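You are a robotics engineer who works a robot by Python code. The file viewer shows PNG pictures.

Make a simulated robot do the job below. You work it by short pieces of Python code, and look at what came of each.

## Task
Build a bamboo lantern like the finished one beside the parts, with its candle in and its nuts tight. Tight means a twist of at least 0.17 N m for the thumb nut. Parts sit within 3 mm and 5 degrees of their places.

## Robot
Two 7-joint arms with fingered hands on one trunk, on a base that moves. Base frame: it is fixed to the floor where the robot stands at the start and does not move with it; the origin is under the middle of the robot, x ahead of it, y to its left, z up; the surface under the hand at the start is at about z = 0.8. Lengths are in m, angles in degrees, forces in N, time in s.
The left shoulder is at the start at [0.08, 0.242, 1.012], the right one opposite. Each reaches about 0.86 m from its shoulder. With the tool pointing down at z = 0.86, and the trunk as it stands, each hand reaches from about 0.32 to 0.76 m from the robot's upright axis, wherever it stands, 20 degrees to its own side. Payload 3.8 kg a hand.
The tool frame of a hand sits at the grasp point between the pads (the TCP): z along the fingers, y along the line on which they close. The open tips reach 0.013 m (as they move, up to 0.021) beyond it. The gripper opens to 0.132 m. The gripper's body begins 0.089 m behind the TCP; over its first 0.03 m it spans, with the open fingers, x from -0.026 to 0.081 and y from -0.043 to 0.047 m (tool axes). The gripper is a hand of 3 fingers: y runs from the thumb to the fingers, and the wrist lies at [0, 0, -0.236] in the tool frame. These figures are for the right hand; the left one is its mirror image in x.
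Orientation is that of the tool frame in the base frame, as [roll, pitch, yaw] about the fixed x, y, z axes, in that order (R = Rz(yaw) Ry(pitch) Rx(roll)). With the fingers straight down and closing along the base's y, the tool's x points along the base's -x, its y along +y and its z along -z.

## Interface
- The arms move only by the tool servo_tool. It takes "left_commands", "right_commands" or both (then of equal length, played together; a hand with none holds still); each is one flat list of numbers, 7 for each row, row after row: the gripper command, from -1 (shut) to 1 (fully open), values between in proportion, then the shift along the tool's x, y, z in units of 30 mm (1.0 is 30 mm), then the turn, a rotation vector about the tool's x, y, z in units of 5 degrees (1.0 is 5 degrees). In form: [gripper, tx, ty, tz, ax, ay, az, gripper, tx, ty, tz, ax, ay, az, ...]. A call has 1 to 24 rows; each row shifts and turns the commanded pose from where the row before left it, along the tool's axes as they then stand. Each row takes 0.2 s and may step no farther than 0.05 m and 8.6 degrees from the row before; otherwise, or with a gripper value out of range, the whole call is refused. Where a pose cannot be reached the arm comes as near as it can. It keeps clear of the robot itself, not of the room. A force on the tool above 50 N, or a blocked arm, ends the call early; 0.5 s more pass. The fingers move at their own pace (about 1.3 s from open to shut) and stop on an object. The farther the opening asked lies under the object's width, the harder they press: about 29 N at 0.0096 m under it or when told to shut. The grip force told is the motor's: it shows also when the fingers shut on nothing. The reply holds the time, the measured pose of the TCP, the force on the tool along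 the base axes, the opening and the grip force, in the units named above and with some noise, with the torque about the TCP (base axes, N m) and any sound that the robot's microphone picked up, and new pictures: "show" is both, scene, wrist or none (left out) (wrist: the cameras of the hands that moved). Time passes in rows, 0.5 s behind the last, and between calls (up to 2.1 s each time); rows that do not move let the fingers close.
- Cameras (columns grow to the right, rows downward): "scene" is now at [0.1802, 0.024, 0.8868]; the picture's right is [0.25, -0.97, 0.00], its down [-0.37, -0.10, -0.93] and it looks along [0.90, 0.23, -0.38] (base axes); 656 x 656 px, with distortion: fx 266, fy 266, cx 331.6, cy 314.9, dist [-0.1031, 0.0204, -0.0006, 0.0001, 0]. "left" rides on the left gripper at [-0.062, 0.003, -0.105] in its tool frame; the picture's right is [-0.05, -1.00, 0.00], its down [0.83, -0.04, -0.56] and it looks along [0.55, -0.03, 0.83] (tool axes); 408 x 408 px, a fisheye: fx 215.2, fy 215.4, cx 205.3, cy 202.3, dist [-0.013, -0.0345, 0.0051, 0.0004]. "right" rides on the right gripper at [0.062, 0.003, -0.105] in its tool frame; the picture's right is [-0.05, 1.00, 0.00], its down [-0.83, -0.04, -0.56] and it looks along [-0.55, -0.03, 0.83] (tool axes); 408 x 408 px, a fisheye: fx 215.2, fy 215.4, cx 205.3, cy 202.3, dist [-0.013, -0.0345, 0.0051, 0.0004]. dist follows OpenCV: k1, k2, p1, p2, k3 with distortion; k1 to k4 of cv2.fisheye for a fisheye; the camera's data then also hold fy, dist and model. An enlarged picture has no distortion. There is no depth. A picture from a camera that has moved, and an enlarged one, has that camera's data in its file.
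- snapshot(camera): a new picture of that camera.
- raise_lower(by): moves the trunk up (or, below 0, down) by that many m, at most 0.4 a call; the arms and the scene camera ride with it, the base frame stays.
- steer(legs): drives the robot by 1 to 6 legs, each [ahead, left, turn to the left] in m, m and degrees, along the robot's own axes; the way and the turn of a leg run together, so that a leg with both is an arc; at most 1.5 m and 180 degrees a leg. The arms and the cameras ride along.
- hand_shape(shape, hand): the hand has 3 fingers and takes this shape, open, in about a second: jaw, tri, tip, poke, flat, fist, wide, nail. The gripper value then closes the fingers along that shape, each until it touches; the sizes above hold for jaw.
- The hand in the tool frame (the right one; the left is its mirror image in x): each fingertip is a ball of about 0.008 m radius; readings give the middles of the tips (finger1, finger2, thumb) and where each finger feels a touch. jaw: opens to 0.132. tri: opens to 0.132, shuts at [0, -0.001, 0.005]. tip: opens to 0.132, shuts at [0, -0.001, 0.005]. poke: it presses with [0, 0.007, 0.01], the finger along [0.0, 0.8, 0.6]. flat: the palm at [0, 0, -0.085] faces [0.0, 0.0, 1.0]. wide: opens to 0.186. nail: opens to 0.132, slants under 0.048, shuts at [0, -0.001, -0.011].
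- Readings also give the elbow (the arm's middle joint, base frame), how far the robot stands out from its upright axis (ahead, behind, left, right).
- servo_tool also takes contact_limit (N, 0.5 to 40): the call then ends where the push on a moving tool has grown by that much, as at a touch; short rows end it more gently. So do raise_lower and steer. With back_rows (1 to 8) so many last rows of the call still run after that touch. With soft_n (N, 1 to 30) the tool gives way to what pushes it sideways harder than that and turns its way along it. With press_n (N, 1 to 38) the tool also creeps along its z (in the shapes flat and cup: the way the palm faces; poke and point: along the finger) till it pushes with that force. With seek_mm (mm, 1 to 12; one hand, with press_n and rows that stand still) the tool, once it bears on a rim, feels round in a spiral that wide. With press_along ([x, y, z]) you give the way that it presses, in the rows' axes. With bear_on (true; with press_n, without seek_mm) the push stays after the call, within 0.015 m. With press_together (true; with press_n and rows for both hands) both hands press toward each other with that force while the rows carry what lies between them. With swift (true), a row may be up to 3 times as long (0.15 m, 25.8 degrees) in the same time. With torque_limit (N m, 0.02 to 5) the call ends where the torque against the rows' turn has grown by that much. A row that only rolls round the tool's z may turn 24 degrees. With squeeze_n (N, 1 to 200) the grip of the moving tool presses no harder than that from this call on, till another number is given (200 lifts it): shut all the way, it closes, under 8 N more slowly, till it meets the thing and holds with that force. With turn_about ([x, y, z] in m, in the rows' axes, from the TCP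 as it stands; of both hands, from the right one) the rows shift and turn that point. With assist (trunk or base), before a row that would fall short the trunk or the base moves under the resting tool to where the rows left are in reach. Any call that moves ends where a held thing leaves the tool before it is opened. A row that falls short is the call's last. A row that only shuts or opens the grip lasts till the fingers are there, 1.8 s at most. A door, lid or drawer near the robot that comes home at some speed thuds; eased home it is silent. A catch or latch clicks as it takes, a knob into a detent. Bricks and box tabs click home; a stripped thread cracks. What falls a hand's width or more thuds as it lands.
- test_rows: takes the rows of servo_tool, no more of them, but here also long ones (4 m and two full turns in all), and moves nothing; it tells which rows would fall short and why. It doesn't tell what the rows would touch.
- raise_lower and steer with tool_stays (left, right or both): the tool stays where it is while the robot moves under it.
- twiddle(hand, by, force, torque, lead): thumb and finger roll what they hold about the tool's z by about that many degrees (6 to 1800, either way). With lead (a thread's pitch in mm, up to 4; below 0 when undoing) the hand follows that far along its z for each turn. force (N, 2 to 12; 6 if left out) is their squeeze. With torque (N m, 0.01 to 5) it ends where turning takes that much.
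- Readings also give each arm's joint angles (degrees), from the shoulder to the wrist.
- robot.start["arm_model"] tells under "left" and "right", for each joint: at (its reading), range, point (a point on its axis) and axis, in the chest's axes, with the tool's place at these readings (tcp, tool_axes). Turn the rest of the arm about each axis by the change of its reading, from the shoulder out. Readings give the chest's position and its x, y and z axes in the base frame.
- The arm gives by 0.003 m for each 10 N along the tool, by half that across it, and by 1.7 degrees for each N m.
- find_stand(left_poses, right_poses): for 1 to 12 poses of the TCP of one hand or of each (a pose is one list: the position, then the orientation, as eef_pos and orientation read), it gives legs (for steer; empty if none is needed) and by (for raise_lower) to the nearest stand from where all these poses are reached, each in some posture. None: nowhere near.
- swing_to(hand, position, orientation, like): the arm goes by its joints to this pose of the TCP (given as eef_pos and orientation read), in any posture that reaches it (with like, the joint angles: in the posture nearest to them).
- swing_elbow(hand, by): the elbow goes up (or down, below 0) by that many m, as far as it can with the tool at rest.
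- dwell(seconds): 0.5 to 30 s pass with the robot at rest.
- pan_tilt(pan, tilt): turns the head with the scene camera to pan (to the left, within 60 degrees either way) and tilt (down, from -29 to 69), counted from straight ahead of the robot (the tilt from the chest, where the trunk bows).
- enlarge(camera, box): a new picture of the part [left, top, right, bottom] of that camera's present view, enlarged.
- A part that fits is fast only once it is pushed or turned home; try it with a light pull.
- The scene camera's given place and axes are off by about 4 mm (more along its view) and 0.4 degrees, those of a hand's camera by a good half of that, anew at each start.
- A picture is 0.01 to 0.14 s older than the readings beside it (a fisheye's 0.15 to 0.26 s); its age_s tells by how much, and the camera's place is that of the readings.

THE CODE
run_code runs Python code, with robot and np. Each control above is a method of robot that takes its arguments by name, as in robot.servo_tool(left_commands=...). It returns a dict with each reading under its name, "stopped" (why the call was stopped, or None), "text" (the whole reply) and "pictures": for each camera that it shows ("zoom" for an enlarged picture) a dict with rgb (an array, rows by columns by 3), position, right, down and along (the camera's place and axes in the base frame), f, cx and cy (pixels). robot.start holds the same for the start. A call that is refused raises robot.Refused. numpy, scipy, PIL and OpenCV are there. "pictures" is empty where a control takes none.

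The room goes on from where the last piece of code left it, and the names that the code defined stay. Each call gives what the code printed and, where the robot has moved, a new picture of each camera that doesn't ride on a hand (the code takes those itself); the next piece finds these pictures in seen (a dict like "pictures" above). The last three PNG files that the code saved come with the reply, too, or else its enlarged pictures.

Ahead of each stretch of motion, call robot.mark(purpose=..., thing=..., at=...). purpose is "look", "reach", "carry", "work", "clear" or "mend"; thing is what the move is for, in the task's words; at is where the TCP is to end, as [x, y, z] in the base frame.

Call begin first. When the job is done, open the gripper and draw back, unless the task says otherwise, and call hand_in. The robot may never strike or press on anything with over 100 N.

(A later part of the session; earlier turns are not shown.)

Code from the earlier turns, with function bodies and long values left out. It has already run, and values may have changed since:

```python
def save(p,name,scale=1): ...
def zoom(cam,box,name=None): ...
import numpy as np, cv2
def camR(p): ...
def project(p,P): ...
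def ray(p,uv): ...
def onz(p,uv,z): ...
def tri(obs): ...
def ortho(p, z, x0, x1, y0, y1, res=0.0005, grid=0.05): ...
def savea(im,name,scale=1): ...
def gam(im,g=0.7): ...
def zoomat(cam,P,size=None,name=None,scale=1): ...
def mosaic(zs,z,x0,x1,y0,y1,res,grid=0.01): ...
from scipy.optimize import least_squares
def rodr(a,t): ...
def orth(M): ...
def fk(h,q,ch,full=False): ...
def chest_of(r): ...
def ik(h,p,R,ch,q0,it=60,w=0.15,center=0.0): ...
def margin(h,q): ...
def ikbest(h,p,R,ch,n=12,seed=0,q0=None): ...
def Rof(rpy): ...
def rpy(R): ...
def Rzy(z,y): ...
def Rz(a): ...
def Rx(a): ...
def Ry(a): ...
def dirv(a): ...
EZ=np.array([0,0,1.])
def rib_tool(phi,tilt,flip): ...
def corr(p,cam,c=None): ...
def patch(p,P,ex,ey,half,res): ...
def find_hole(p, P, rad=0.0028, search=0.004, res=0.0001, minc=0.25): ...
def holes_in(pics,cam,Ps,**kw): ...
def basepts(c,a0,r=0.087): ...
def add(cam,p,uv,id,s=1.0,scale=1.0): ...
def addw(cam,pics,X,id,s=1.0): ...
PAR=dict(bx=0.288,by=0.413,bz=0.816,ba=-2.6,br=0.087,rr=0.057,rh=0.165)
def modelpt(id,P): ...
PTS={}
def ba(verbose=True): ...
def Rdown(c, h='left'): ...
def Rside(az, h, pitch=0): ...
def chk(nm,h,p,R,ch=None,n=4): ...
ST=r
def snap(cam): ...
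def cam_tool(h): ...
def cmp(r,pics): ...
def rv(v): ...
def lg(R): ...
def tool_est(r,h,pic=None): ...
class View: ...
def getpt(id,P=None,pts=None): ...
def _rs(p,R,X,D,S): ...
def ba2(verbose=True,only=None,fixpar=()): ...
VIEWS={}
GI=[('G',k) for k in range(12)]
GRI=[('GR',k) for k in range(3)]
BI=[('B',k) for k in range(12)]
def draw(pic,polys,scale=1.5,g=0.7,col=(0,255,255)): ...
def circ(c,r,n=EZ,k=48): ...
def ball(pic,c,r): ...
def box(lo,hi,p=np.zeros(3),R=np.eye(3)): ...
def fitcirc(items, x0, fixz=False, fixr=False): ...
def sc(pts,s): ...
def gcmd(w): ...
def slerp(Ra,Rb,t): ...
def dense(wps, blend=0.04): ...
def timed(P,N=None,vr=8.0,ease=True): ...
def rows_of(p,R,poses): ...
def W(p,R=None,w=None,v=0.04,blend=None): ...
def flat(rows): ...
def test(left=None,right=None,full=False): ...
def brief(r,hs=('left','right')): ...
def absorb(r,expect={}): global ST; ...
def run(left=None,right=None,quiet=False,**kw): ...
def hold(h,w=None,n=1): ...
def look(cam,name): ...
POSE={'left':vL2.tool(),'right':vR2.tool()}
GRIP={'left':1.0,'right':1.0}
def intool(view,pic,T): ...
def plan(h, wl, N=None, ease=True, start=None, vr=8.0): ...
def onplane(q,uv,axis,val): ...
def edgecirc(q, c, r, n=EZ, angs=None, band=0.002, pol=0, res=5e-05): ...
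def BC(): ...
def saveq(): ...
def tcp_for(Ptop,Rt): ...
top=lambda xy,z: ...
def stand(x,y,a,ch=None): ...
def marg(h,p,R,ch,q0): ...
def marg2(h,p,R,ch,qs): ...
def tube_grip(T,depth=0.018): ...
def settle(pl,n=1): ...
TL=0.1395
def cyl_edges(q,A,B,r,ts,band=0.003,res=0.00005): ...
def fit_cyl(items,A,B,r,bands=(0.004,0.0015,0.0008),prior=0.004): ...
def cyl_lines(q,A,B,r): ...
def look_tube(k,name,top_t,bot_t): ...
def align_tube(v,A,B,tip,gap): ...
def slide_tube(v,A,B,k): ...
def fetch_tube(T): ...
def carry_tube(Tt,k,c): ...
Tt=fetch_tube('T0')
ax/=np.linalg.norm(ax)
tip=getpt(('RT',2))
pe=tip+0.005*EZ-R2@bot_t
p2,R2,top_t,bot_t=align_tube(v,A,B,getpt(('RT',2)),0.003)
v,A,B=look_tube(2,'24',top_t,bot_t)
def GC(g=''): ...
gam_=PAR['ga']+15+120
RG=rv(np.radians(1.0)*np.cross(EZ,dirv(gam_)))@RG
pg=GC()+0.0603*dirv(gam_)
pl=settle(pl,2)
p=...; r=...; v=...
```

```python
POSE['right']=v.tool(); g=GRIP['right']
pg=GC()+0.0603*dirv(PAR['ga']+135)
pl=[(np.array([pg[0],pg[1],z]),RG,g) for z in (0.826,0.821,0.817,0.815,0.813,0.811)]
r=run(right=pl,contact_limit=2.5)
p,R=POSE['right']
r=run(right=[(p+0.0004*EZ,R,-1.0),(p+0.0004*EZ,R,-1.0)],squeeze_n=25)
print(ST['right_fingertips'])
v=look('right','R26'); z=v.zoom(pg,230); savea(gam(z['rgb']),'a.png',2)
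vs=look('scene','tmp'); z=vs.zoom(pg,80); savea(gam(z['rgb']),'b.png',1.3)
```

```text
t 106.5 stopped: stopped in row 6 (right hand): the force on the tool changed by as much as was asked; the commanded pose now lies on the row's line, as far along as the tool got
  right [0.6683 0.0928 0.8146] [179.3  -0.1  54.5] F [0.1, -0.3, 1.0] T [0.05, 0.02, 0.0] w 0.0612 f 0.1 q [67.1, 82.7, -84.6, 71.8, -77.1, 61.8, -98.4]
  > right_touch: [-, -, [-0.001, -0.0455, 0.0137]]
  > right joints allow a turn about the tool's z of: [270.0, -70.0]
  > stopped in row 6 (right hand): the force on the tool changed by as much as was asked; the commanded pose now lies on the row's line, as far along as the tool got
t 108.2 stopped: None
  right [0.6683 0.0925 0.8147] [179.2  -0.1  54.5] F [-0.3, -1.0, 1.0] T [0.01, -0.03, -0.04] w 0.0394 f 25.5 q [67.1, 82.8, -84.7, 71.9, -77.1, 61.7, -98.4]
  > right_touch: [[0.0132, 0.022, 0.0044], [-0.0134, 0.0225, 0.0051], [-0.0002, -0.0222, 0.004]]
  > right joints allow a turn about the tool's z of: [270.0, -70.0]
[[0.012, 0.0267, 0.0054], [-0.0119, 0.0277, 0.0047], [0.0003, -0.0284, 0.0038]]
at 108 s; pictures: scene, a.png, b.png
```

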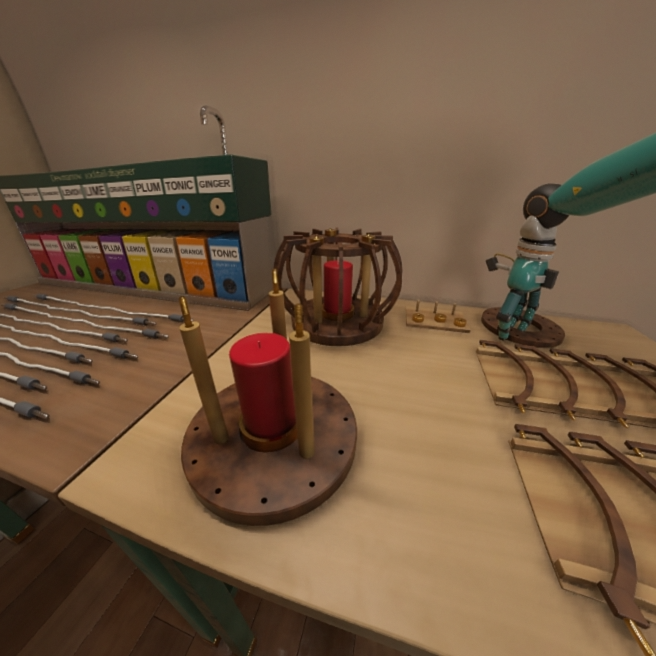

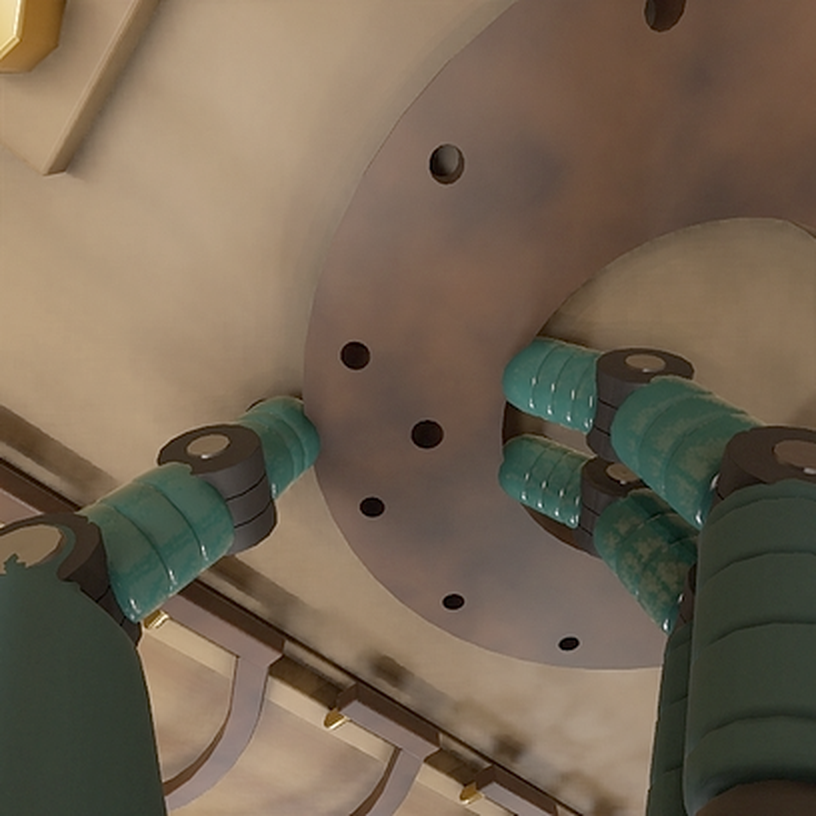

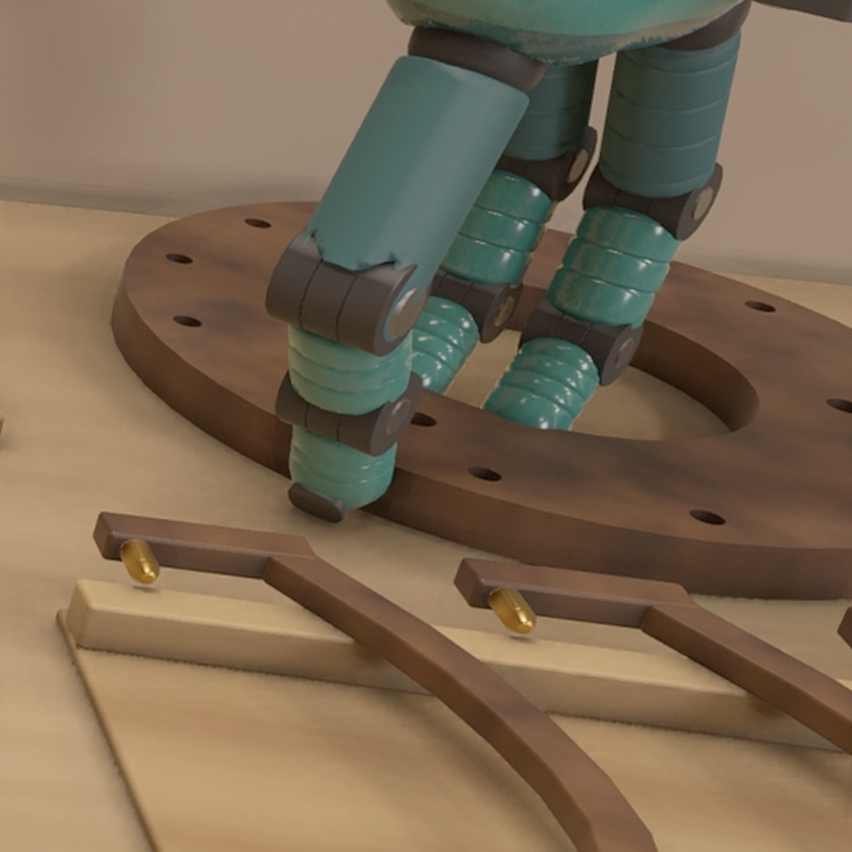

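```python
RINGP=[0.072*dirv(30*k) for k in range(12)]+[0.056*dirv(15+120*k) for k in range(3)]
RINGR=[0.0028]*12+[0.0033]*3
def xf(q,T):
    # camera expressed in the frame T=(p,R)
    q=dict(q); p,R=T; q['position']=R.T@(np.asarray(q['position'])-p)
    for k in ('right','down','along'): q[k]=R.T@np.asarray(q[k])
    return q
def ring_pose(qs,T,search=0.005,prior=(0.004,0.05),verbose=True,iters=2):
    for it in range(iters):
        obs=[]
        for grp in qs:
            for i,(P,rad) in enumerate(zip(RINGP,RINGR)):
                best=None
                for q in grp:
                    qq=xf(q,T); uv=project(qq,P)
                    if not(np.isfinite(uv).all() and uv.min()>5 and uv.max()<q['rgb'].shape[0]-5): continue
                    f=find_hole(qq,P,rad=rad,search=search if it==0 else 0.002,minc=0.5)
                    if f is not None and f[3]<0.00022 and abs(f[2]-rad)<0.0004 and(best is None or q['f']>best[0]['f']): best=(q,f[0],i)
                if best: obs.append(best)
        def res(x):
            p=T[0]+x[:3]; R=rv(x[3:])@T[1]; out=[]
            for q,uv,i in obs:
                d=ray(q,uv); X=p+R@RINGP[i]-q['position']; out.append(np.cross(d,X/np.linalg.norm(X))/0.0004)
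            return np.r_[np.concatenate(out),x[:3]/prior[0],x[3:]/prior[1]]
        f=least_squares(res,np.zeros(6),loss='soft_l1',x_scale=0.001); T=(T[0]+f.x[:3],rv(f.x[3:])@T[1])
    if verbose: print('ring holes',len(obs),'rms',np.sqrt(np.mean(f.fun[:-6]**2)).round(2))
    return T
p,R=POSE['right']; Tg=(GC(),Rz(PAR['ga'])); ring_t=(R.T@(Tg[0]-p),R.T@Tg[1])
def ring_in_hand(v,ring_t):
    p,R=v.tool(); zs=[v.zoom(p+R@(ring_t[0]+ring_t[1]@(0.065*dirv(a))),80) for a in (0,45,90,135,180,225)]
    return ring_pose([[v.infix(z) for z in zs]],ring_t)
ring_t0=ring_in_hand(v,ring_t); print(ring_t0[0],np.degrees(lg(ring_t0[1]@ring_t[1].T)))
robot.mark(purpose='carry',thing='top ring',at=list(BC()+0.0603*dirv(PAR['ba']+135)+0.153*EZ))
r=run(right=settle(plan('right',[W(p+0.02*EZ,v=0.012)]),1))
v=look('right','tmp'); ring_t=ring_in_hand(v,ring_t0); print(ring_t[0],np.degrees(lg(ring_t[1]@ring_t0[1].T)))
vs=look('scene','tmp'); z=vs.zoom(GC(),110); savea(gam(z['rgb']),'b.png',1.3)
```

```text
ring holes 8 rms 0.39
[0.0007 0.0601 0.0018] [ 0.1813 -0.0101 -0.1217]
t 109.2 stopped: None
  right [0.6685 0.0927 0.8347] [179.3  -0.2  54.5] F [0.1, -1.4, -2.2] T [-0.02, 0.06, -0.03] w 0.0396 f 25.0 q [68.6, 84.5, -83.9, 73.4, -77.1, 63.9, -98.0]
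  > right_touch: [[0.0129, 0.0215, 0.0046], [-0.0132, 0.0229, 0.0051], [-0.0003, -0.0216, 0.0039]]
  > right joints allow a turn about the tool's z of: [270.0, -70.0]
ring holes 9 rms 0.38
[0.0008 0.0602 0.0024] [ 0.6583 -0.0838 -0.1648]
at 109 s; pictures: scene, b.png
```

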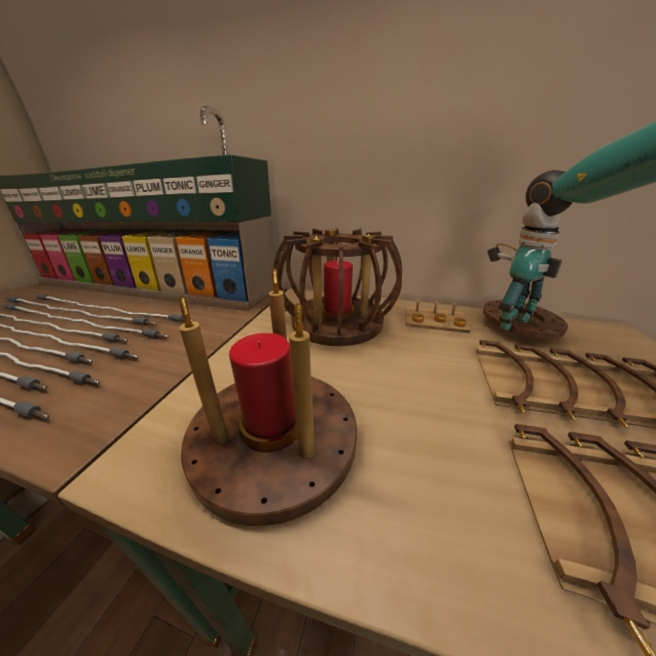

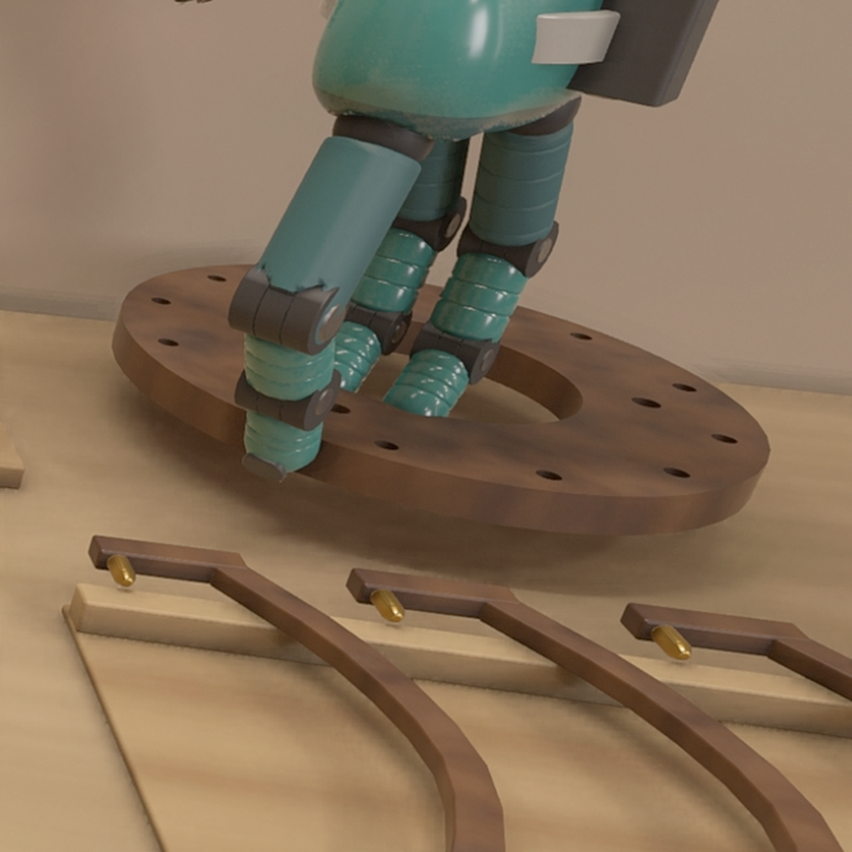

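```python
GT=0.0118
def tool_for_ring(c,ang,ring_t):
    R=Rz(ang)@ring_t[1].T; return np.array(c)-R@ring_t[0],R
ztip=PAR['bz']+PAR['rh']; c=BC()
pe,Re=tool_for_ring([c[0],c[1],ztip+0.005+GT],PAR['ba'],ring_t)
p,R=POSE['right']
pl=settle(plan('right',[W(p+[-0.005,0,0.06],v=0.03,blend=0.05),W([0.42,0.25,1.035],Re,v=0.035,blend=0.08),W(pe+0.022*EZ,blend=0.015),W(pe,v=0.012)]),3)
print(np.array([a+b@ring_t[0] for a,b,g in pl]).round(3))
def look_ring(name,ring_t):
    v=look('right','R'+name); v.loose=1.5; p,R=v.tool()
    zs=[v.zoom(p+R@(ring_t[0]+ring_t[1]@(0.065*dirv(a))),80) for a in (0,45,90,135,180,225)]
    zb=[v.zoom(BC()+0.086*dirv(a),70) for a in (60,110,160)]
    vs=look('scene','S'+name); zsb=[vs.zoom(BC()+0.07*dirv(a)) for a in (120,180,240,300)]; n2=vs.holes(BI,zsb)
    rt=ring_pose([[v.infix(z) for z in zs]],ring_t)
    cand=[]
    for id in BI:
        q=v.fix(); o=q['position']; X=getpt(id); zr=(p+R@rt[0])[2]; Y=o+(X-o)*(zr-o[2])/(X[2]-o[2])
        if np.linalg.norm((Y-p-R@rt[0])[:2])>0.084: cand.append(id)
    n1=v.holes(cand,zb,search=0.005)
    ba2(0); p,R=v.tool(); T=(p+R@rt[0],R@rt[1])
    zr=[vs.zoom(T[0]+0.06*dirv(a)) for a in (0,90,180,240,300)]
    Ts=ring_pose([[vs.fix(z) for z in zr]],T); Tb=ring_pose([[vs.fix(z) for z in zr],[v.fix(z) for z in zs]],T)
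    for nm,TT in (('hand',T),('scene',Ts),('both',Tb)):
        print(nm,'centre',((TT[0]-BC()-PAR['rh']*EZ-GT*EZ)*1000).round(2),'rot',np.degrees(lg(TT[1]@Rz(PAR['ba']).T)).round(2),'holes-tips',[((TT[0]+TT[1]@(RINGP[12+k]-GT*EZ)-getpt(('RT',k)))*1000).round(1).tolist() for k in range(3)])
    print('base holes',n1,n2,'tool-POSE',((p-POSE['right'][0])*1000).round(1))
    z=vs.zoom(T[0]-0.01*EZ,230); q=vs.fix(z)
    savea(draw(q,[circ(Tb[0]+Tb[1]@P,r,Tb[1][:,2]) for P,r in zip(RINGP,RINGR)]+[getpt(('RT',k)) for k in range(3)]),'a.png')
    z=v.zoom(T[0]+0.03*dirv(100),220); savea(draw(v.fix(z),[getpt(('RT',k)) for k in range(3)]+[getpt(i) for i in cand],2.2),'b.png')
    return v,T,Ts,Tb,rt
if test(right=pl):
    r=run(right=pl)
    v,T,Ts,Tb,ring_t=look_ring('27',ring_t)
```

```text
[[0.717 0.058 0.84 ]
 [0.716 0.058 0.86 ]
 [0.708 0.062 0.888]
 [0.686 0.074 0.908]
 [0.66  0.089 0.923]
 [0.634 0.105 0.938]
 [0.608 0.12  0.952]
 [0.581 0.135 0.967]
 [0.555 0.15  0.982]
 [0.529 0.166 0.996]
 [0.502 0.182 1.01 ]
 [0.476 0.202 1.021]
 [0.449 0.225 1.029]
 [0.423 0.251 1.032]
 [0.399 0.281 1.032]
 [0.374 0.31  1.031]
 [0.35  0.339 1.03 ]
 [0.325 0.369 1.029]
 [0.301 0.398 1.028]
 [0.291 0.41  1.016]
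 [0.291 0.41  1.008]
 [0.291 0.41  1.005]
 [0.291 0.41  1.005]
 [0.291 0.41  1.005]
 [0.291 0.41  1.005]]
rows 25 | every row is in reach
t 114.8 stopped: None
  right [0.2477 0.4525 1.0034] [178.2  -0.3  42. ] F [-0.1, 0.2, -1.9] T [0.04, 0.04, 0.01] w 0.0396 f 24.6 q [105.3, 36.9, -77.9, 99.8, -80.1, 87.8, -2.6]
  > left_mean force: [0.02, 0.08, -0.01]
  > right_mean force: [-0.25, -0.39, -1.65]
  > right_touch: [[0.0131, 0.0214, 0.0045], [-0.013, 0.0219, 0.0051], [0.0, -0.0225, 0.0034]]
  > right joints allow a turn about the tool's z of: [180.0, -170.0]
ring holes 7 rms 0.59
ring holes 13 rms 0.11
ring holes 20 rms 0.5
hand centre [-2.12 -1.54  1.57] rot [0.36 0.02 0.01] holes-tips [[-2.1, -1.5, 1.6], [-2.2, -1.4, 1.9], [-2.1, -1.5, 1.2]]
scene centre [-2.24 -1.57  1.44] rot [ 0.32  0.07 -0.03] holes-tips [[-2.2, -1.5, 1.4], [-2.3, -1.4, 1.7], [-2.3, -1.5, 1.2]]
both centre [-2.3  -1.61  1.51] rot [ 0.34  0.06 -0.02] holes-tips [[-2.3, -1.6, 1.5], [-2.3, -1.5, 1.8], [-2.3, -1.6, 1.2]]
base holes 1 8 tool-POSE [ 0.1  0.4 -0.7]
at 115 s; pictures: scene, a.png, b.png
```

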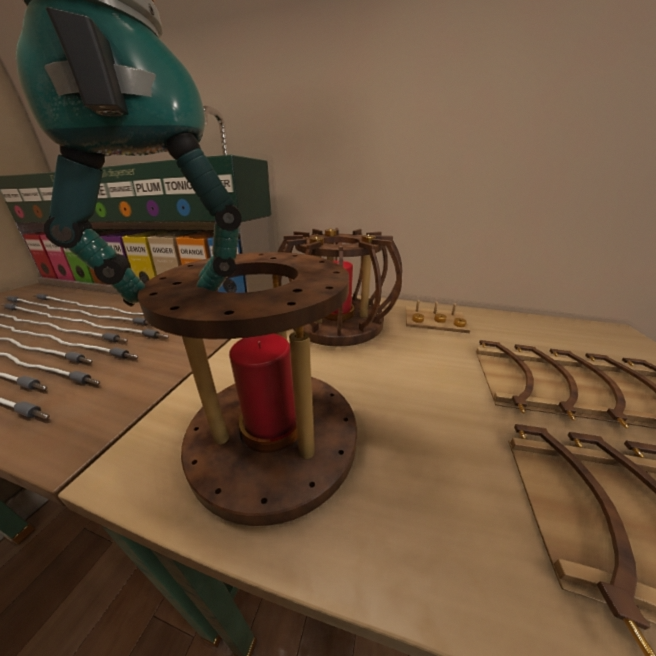

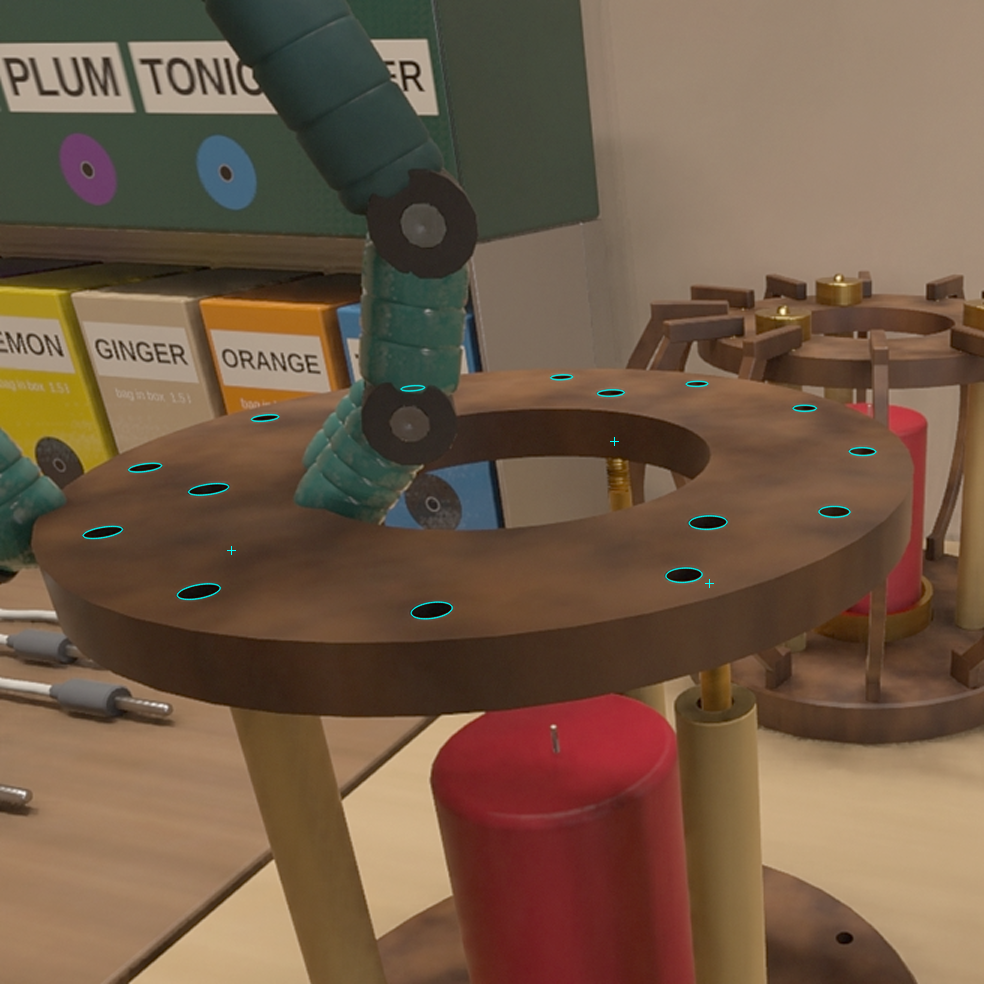

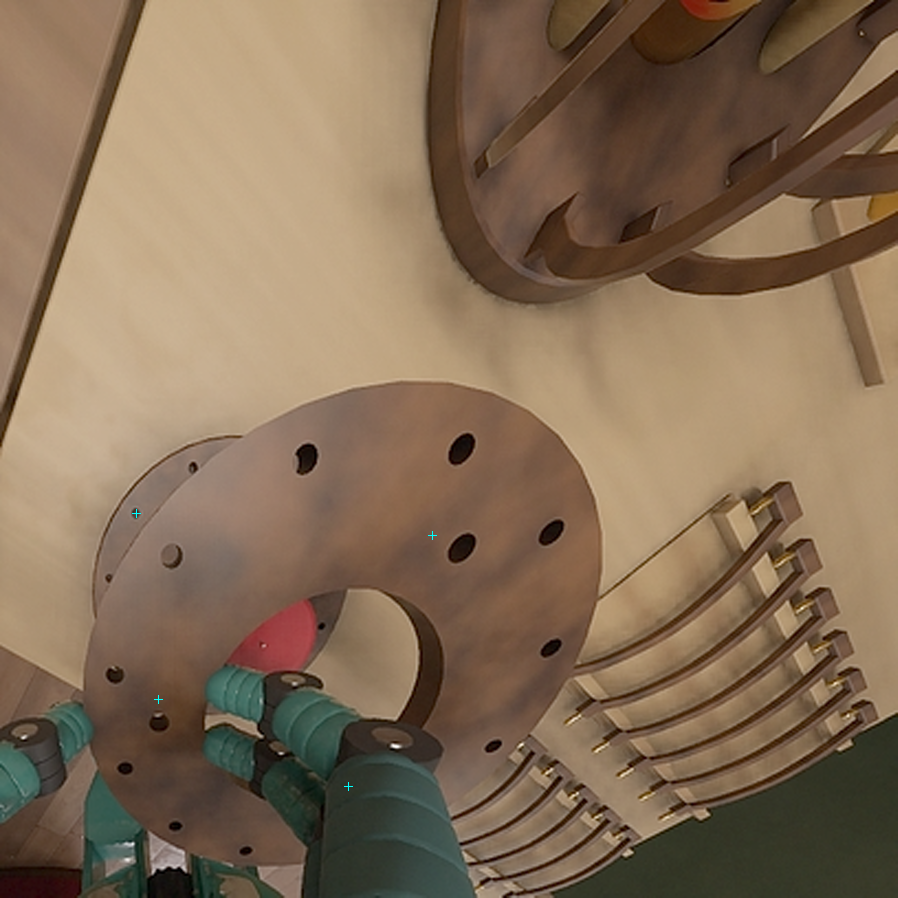

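```python
p,R=v.tool(); POSE['right']=(p,R)
d=(BC()-Tb[0])*[1,1,0]+0.0005*EZ
dR=Rz(PAR['ba'])@Tb[1].T
p2=Tb[0]+d+dR@(p-Tb[0])
r=run(right=settle([(p2,dR@R,GRIP['right'])],2))
v,T,Ts,Tb,ring_t=look_ring('28',ring_t)
```

```text
t 115.5 stopped: None
  right [0.2504 0.4541 1.0034] [177.9  -0.1  42. ] F [0.7, -0.1, -1.1] T [0.03, 0.09, -0.03] w 0.0396 f 24.3 q [105.4, 36.8, -77.9, 99.0, -79.8, 88.2, -3.2]
  > left_mean force: [0.59, 0.1, -0.25]
  > right_mean force: [0.38, -0.51, -1.11]
  > right_touch: [[0.0126, 0.0217, 0.0044], [-0.0133, 0.0213, 0.0042], [0.0002, -0.0222, 0.0031]]
  > right joints allow a turn about the tool's z of: [180.0, -170.0]
ring holes 7 rms 0.48
ring holes 14 rms 0.11
ring holes 21 rms 2.23
hand centre [ 0.3  -0.09  2.56] rot [ 0.04 -0.02  0.03] holes-tips [[0.4, -0.0, 2.6], [0.2, -0.1, 2.6], [0.3, -0.1, 2.5]]
scene centre [ 0.37 -0.68  2.58] rot [-0.1  -0.03 -0.07] holes-tips [[0.4, -0.8, 2.6], [0.4, -0.6, 2.5], [0.3, -0.7, 2.7]]
both centre [ 0.33 -0.4   2.47] rot [-0.1   0.05  0.05] holes-tips [[0.4, -0.4, 2.4], [0.2, -0.4, 2.4], [0.3, -0.5, 2.6]]
base holes 1 8 tool-POSE [-0.   0.2  0.1]
at 116 s; pictures: scene, a.png, b.png
```

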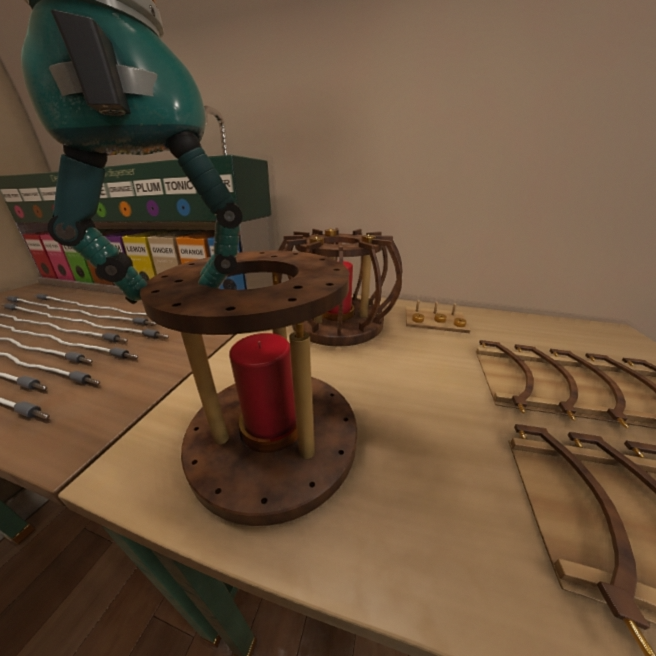

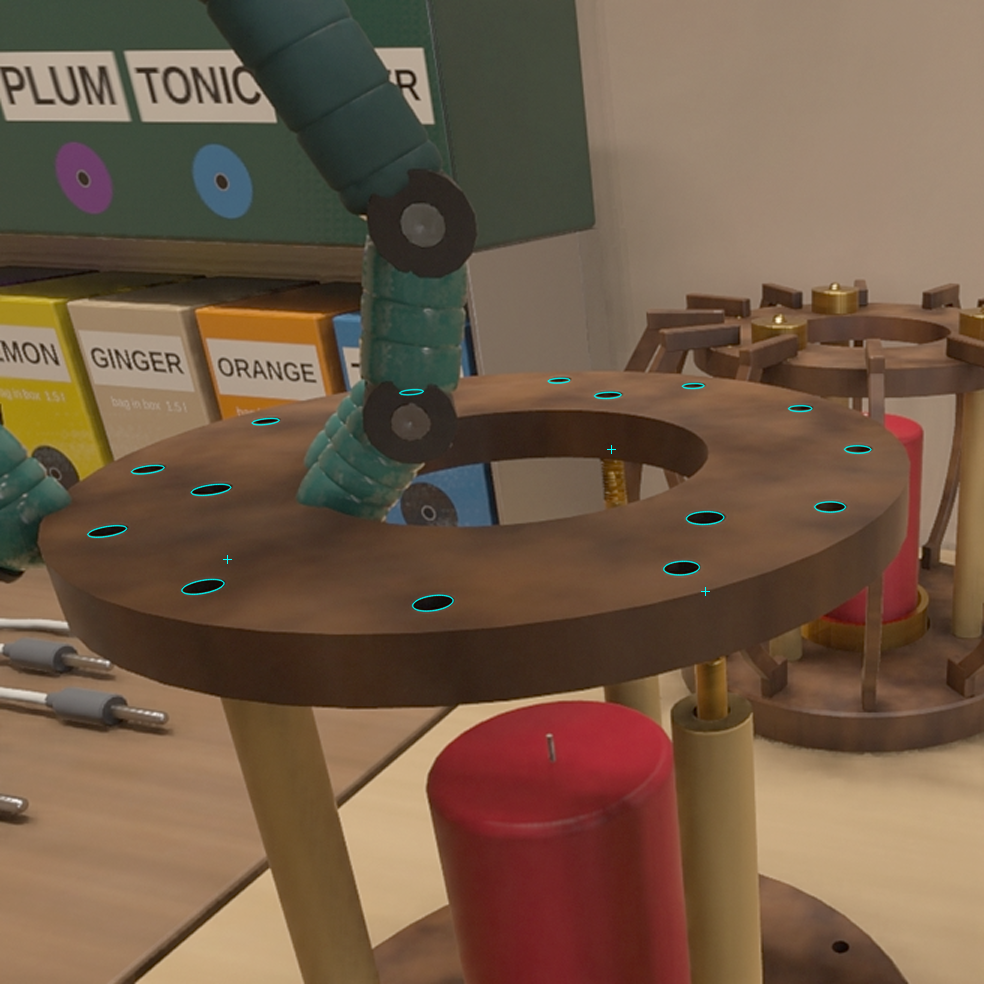

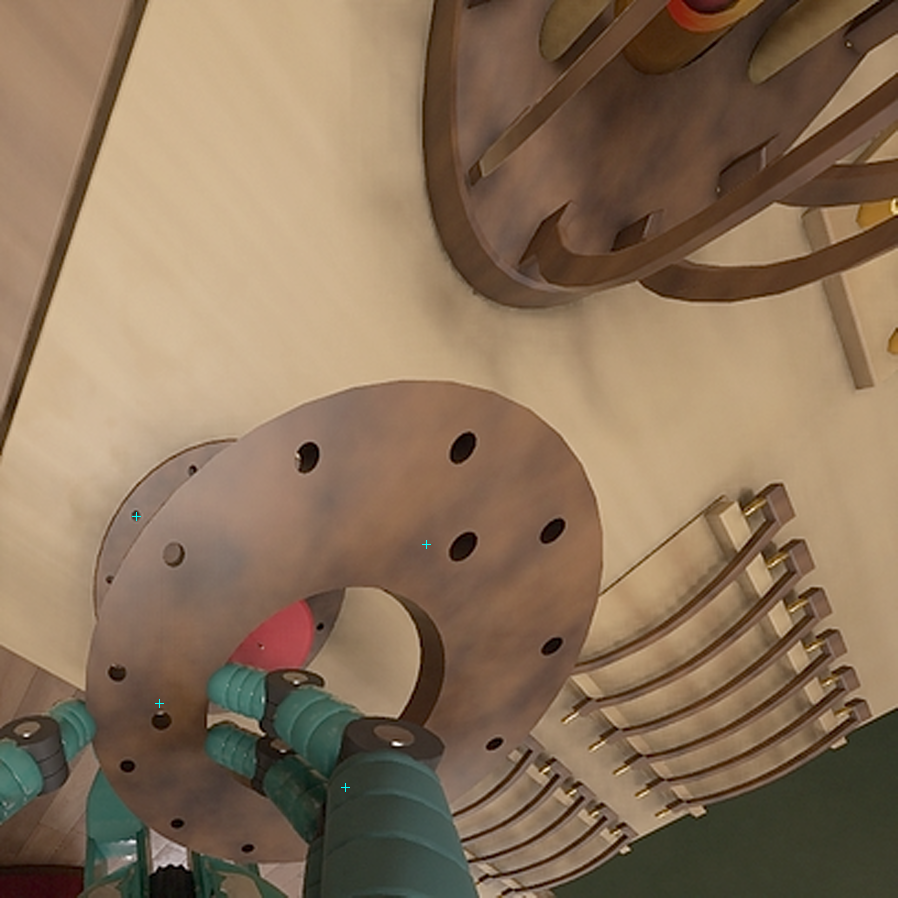

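```python
p,R=v.tool(); POSE['right']=(p,R); d=(BC()-Ts[0])*[0.8,0.8,0]; g=GRIP['right']
pl=[(p+d-z*EZ,R,g) for z in (0.001,0.003,0.005,0.008,0.012,0.017,0.022,0.026,0.029,0.032,0.034)]
r=run(right=pl,contact_limit=4); print('went down',p[2]-POSE['right'][0][2])
vs=look('scene','tmp'); z=vs.zoom(BC()+0.14*EZ,230); savea(gam(z['rgb']),'a.png',1.4)
```

```text
t 117.6 stopped: stopped in row 8 (right hand): the force on the tool changed by as much as was asked; the commanded pose now lies on the row's line, as far along as the tool got
  right [0.2509 0.4548 0.9878] [177.9  -0.1  42.1] F [0.6, -0.6, -0.7] T [0.05, 0.07, -0.01] w 0.0395 f 25.1 q [104.0, 36.1, -78.9, 99.0, -81.5, 87.0, -3.1]
  > right_touch: [[0.0128, 0.0213, 0.006], [-0.0125, 0.0227, 0.0044], [-0.0003, -0.021, 0.0047]]
  > right joints allow a turn about the tool's z of: [180.0, -170.0]
  > stopped in row 8 (right hand): the force on the tool changed by as much as was asked; the commanded pose now lies on the row's line, as far along as the tool got
went down 0.015746318075365306
at 118 s; pictures: scene, a.png
```

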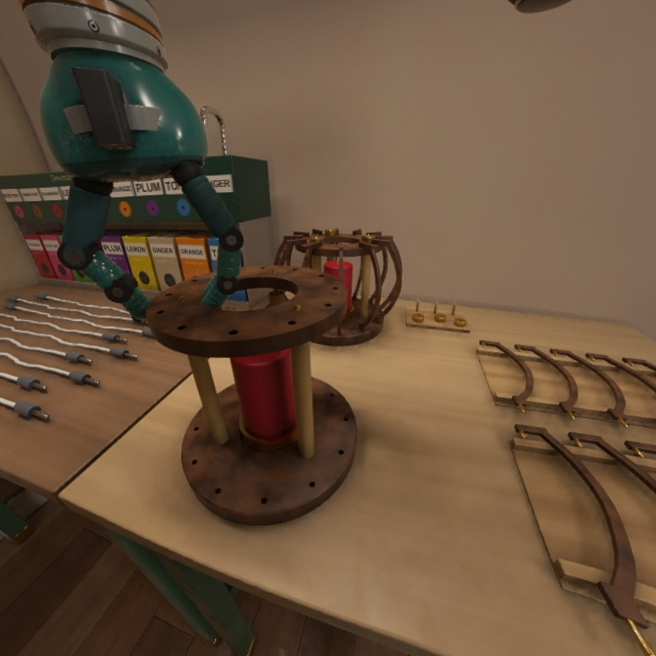

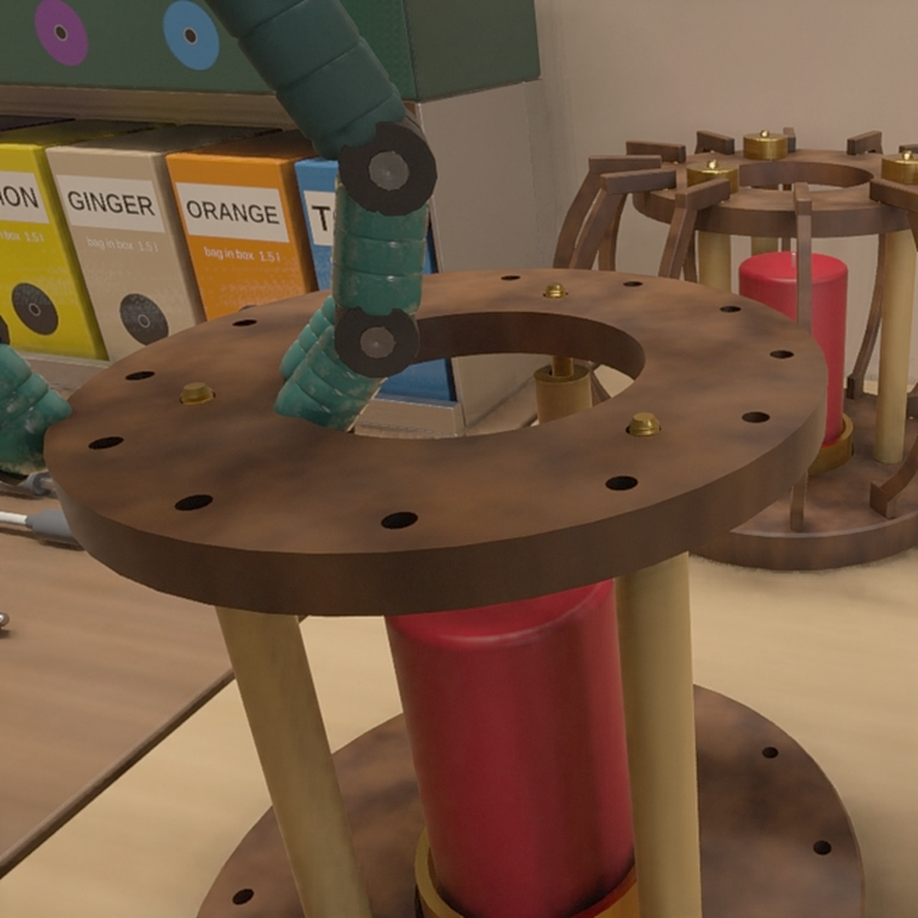

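```python
v,T,Ts,Tb,ring_t=look_ring('29',ring_t)
vs=VIEWS['S29']; ims=[]
for k in range(3):
    z=vs.zoom(getpt(('RT',k))-0.002*EZ,30); ims.append(draw(vs.fix(z),[getpt(('RT',k))],0.8))
savea(np.hstack(ims),'a.png')
ims=[]
for k in (0,1):
    z=v.zoom(getpt(('RT',k))-0.002*EZ,30); ims.append(draw(v.fix(z),[getpt(('RT',k))],1.4))
savea(np.hstack(ims),'b.png')
```

```text
ring holes 6 rms 1.18
ring holes 11 rms 0.07
ring holes 17 rms 1.83
hand centre [  0.46   0.54 -13.7 ] rot [-0.16  0.42  0.01] holes-tips [[0.4, 0.5, -14.1], [0.3, 0.5, -13.5], [0.4, 0.4, -13.4]]
scene centre [  0.45   0.45 -14.2 ] rot [-0.04  0.12 -0.08] holes-tips [[0.5, 0.4, -14.3], [0.4, 0.5, -14.1], [0.3, 0.4, -14.1]]
both centre [  0.3    0.35 -14.06] rot [0.01 0.19 0.02] holes-tips [[0.3, 0.4, -14.2], [0.2, 0.4, -13.9], [0.3, 0.3, -14.0]]
base holes 1 8 tool-POSE [-0.2  0.  -0.5]
at 118 s; pictures: a.png, b.png
```

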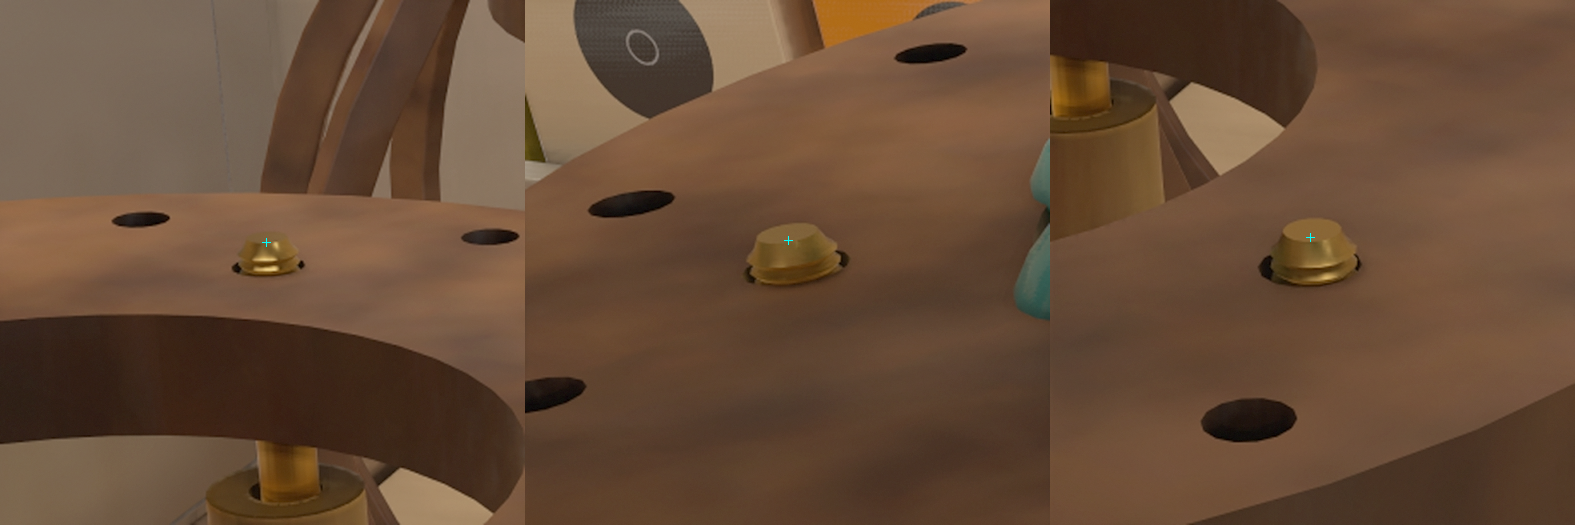

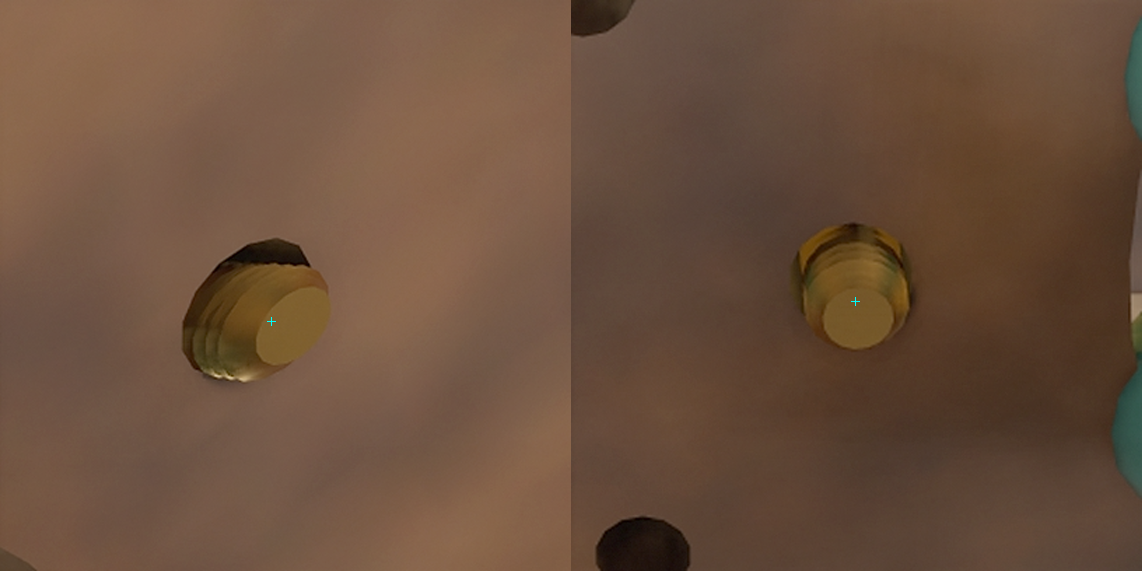

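```python
p,R=v.tool(); POSE['right']=(p,R); d=np.array([-0.0007,-0.0006,0]); g=GRIP['right']
pl=[(p+d-z*EZ,R,g) for z in (-0.0005,0.001,0.003,0.006,0.009,0.012,0.015,0.017)]
r=run(right=pl,contact_limit=4); print('went down',p[2]-POSE['right'][0][2])
vs=look('scene','tmp'); z=vs.zoom(BC()+0.14*EZ,230); savea(gam(z['rgb']),'a.png',1.4)
```

```text
t 119.7 stopped: stopped in row 8 (right hand): the force on the tool changed by as much as was asked; the commanded pose now lies on the row's line, as far along as the tool got
  right [0.2501 0.4547 0.9763] [177.9  -0.1  42. ] F [0.0, -1.2, -0.7] T [-0.01, 0.03, 0.02] w 0.0394 f 25.4 q [103.0, 35.7, -79.6, 99.2, -82.7, 86.1, -2.7]
  > right_touch: [[0.0131, 0.0217, 0.0049], [-0.0127, 0.0216, 0.0048], [0.0001, -0.0217, 0.0039]]
  > right joints allow a turn about the tool's z of: [220.0, -170.0]
  > stopped in row 8 (right hand): the force on the tool changed by as much as was asked; the commanded pose now lies on the row's line, as far along as the tool got
went down 0.010939453829929335
at 120 s; pictures: scene, a.png
```

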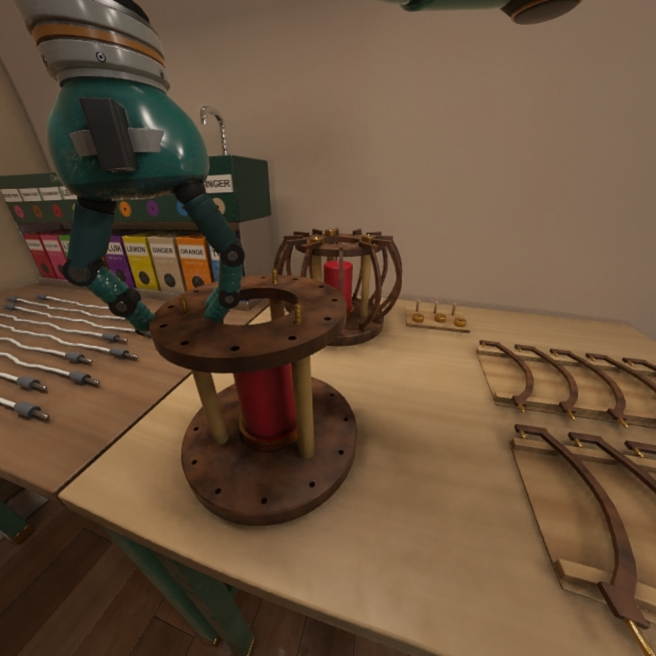

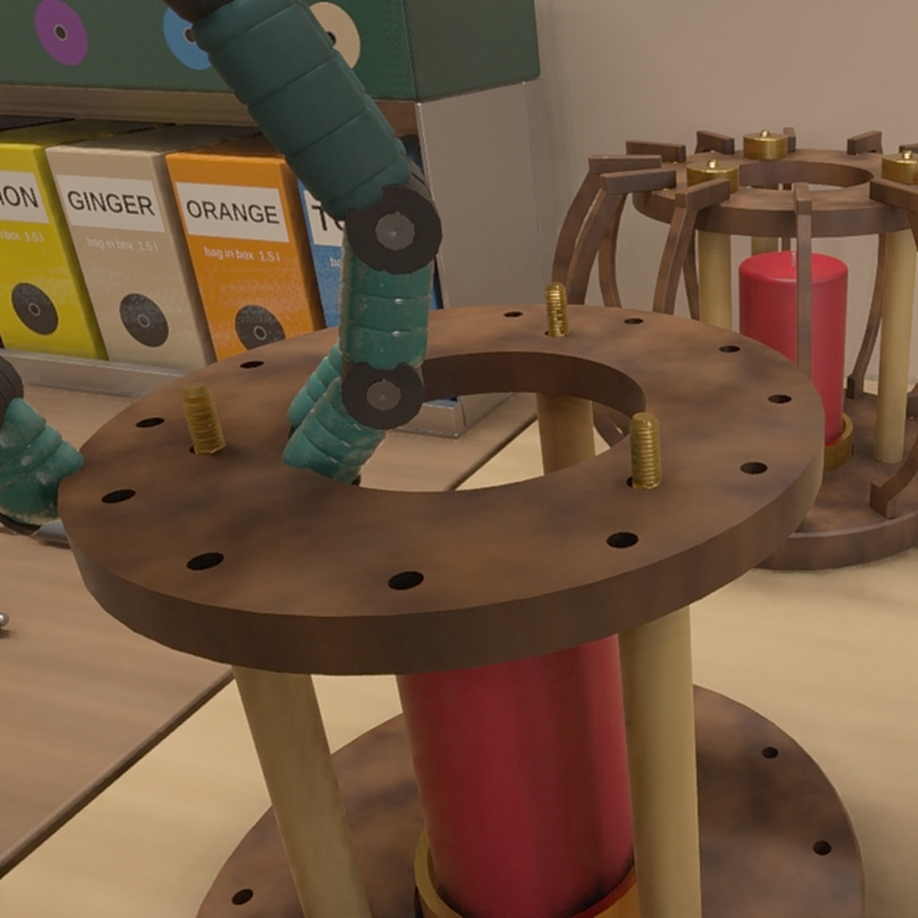

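```python
v,T,Ts,Tb,ring_t=look_ring('30',ring_t); print(Ts[0])
vs=VIEWS['S30']; z=vs.zoom(getpt(('RT',2))-0.007*EZ,36); q=vs.fix(z); zthr=z
P=getpt(('RT',2)); n=np.cross(EZ,P-q['position']); n/=np.linalg.norm(n)
savea(draw(q,[np.array([P-i*0.001*EZ+0.004*n,P-i*0.001*EZ+(0.006 if i%5==0 else 0.005)*n]) for i in range(16)],1.4),'c.png')
RN=Rdown(45,'right'); N=PTS['N2']
if abs(Ts[0][2]-0.9739)<0.0015:
    p,R=POSE['right']
    robot.mark(purpose='clear',thing='top ring',at=[p[0],p[1],1.03])
    pl=hold('right',0.054,2)+plan('right',[W([p[0],p[1],1.04],w=0.054,v=0.025,blend=0.02),W([0.42,0.27,1.04],RN,blend=0.08),W([N[0]-0.02,N[1]-0.01,0.91],RN)])
    if test(right=pl):
        r=run(right=pl[:7]) if False else None
        robot.mark(purpose='reach',thing='thumb nut',at=list(N))
        r=run(right=pl)
        r=robot.hand_shape(shape='tip',hand='right'); absorb(r); GRIP['right']=1.0; brief(r,('right',)); print(r['right_fingertips'])
        v=look('right','R31'); savea(gam(v.pic['rgb']),'a.png',2.2)
        vs=look('scene','S31'); z=vs.zoom(POSE['right'][0]+0.02*EZ,130); savea(gam(z['rgb']),'b.png',1.3)
```

```text
ring holes 4 rms 0.07
ring holes 11 rms 0.05
ring holes 16 rms 0.85
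hand centre [ -0.28   0.34 -25.27] rot [ 0.07 -0.   -0.12] holes-tips [[-0.2, 0.3, -25.3], [-0.2, 0.5, -25.2], [-0.4, 0.3, -25.3]]
scene centre [ -0.15   0.62 -25.47] rot [-0.02  0.   -0.16] holes-tips [[-0.1, 0.5, -25.5], [-0.1, 0.8, -25.5], [-0.3, 0.6, -25.5]]
both centre [ -0.34   0.35 -25.29] rot [ 0.01  0.   -0.13] holes-tips [[-0.2, 0.2, -25.3], [-0.3, 0.5, -25.3], [-0.5, 0.3, -25.3]]
base holes 1 8 tool-POSE [ 0.2  0.1 -0.7]
[0.2909 0.4107 0.9748]
rows 20 | every row is in reach
t 125.0 stopped: None
  right [0.6454 0.1818 0.9098] [-179.9   -0.    44.9] F [-0.4, 0.1, -0.3] T [-0.01, -0.02, 0.02] w 0.0543 f 0.1 q [77.1, 80.7, -76.8, 77.7, -81.3, 77.0, -76.7]
  > right joints allow a turn about the tool's z of: [250.0, -90.0]
t 125.9 stopped: None
  right [0.6454 0.182  0.9098] [-179.9   -0.    44.9] F [0.3, 0.0, 0.4] T [0.02, 0.02, 0.01] w 0.1319 f 0.1 q [77.1, 80.7, -76.8, 77.7, -81.4, 77.0, -76.7]
[[0.0122, 0.0719, 0.006], [-0.0116, 0.0718, 0.0055], [-0.0004, -0.0736, 0.0055]]
at 126 s; pictures: scene, c.png, a.png, b.png
```

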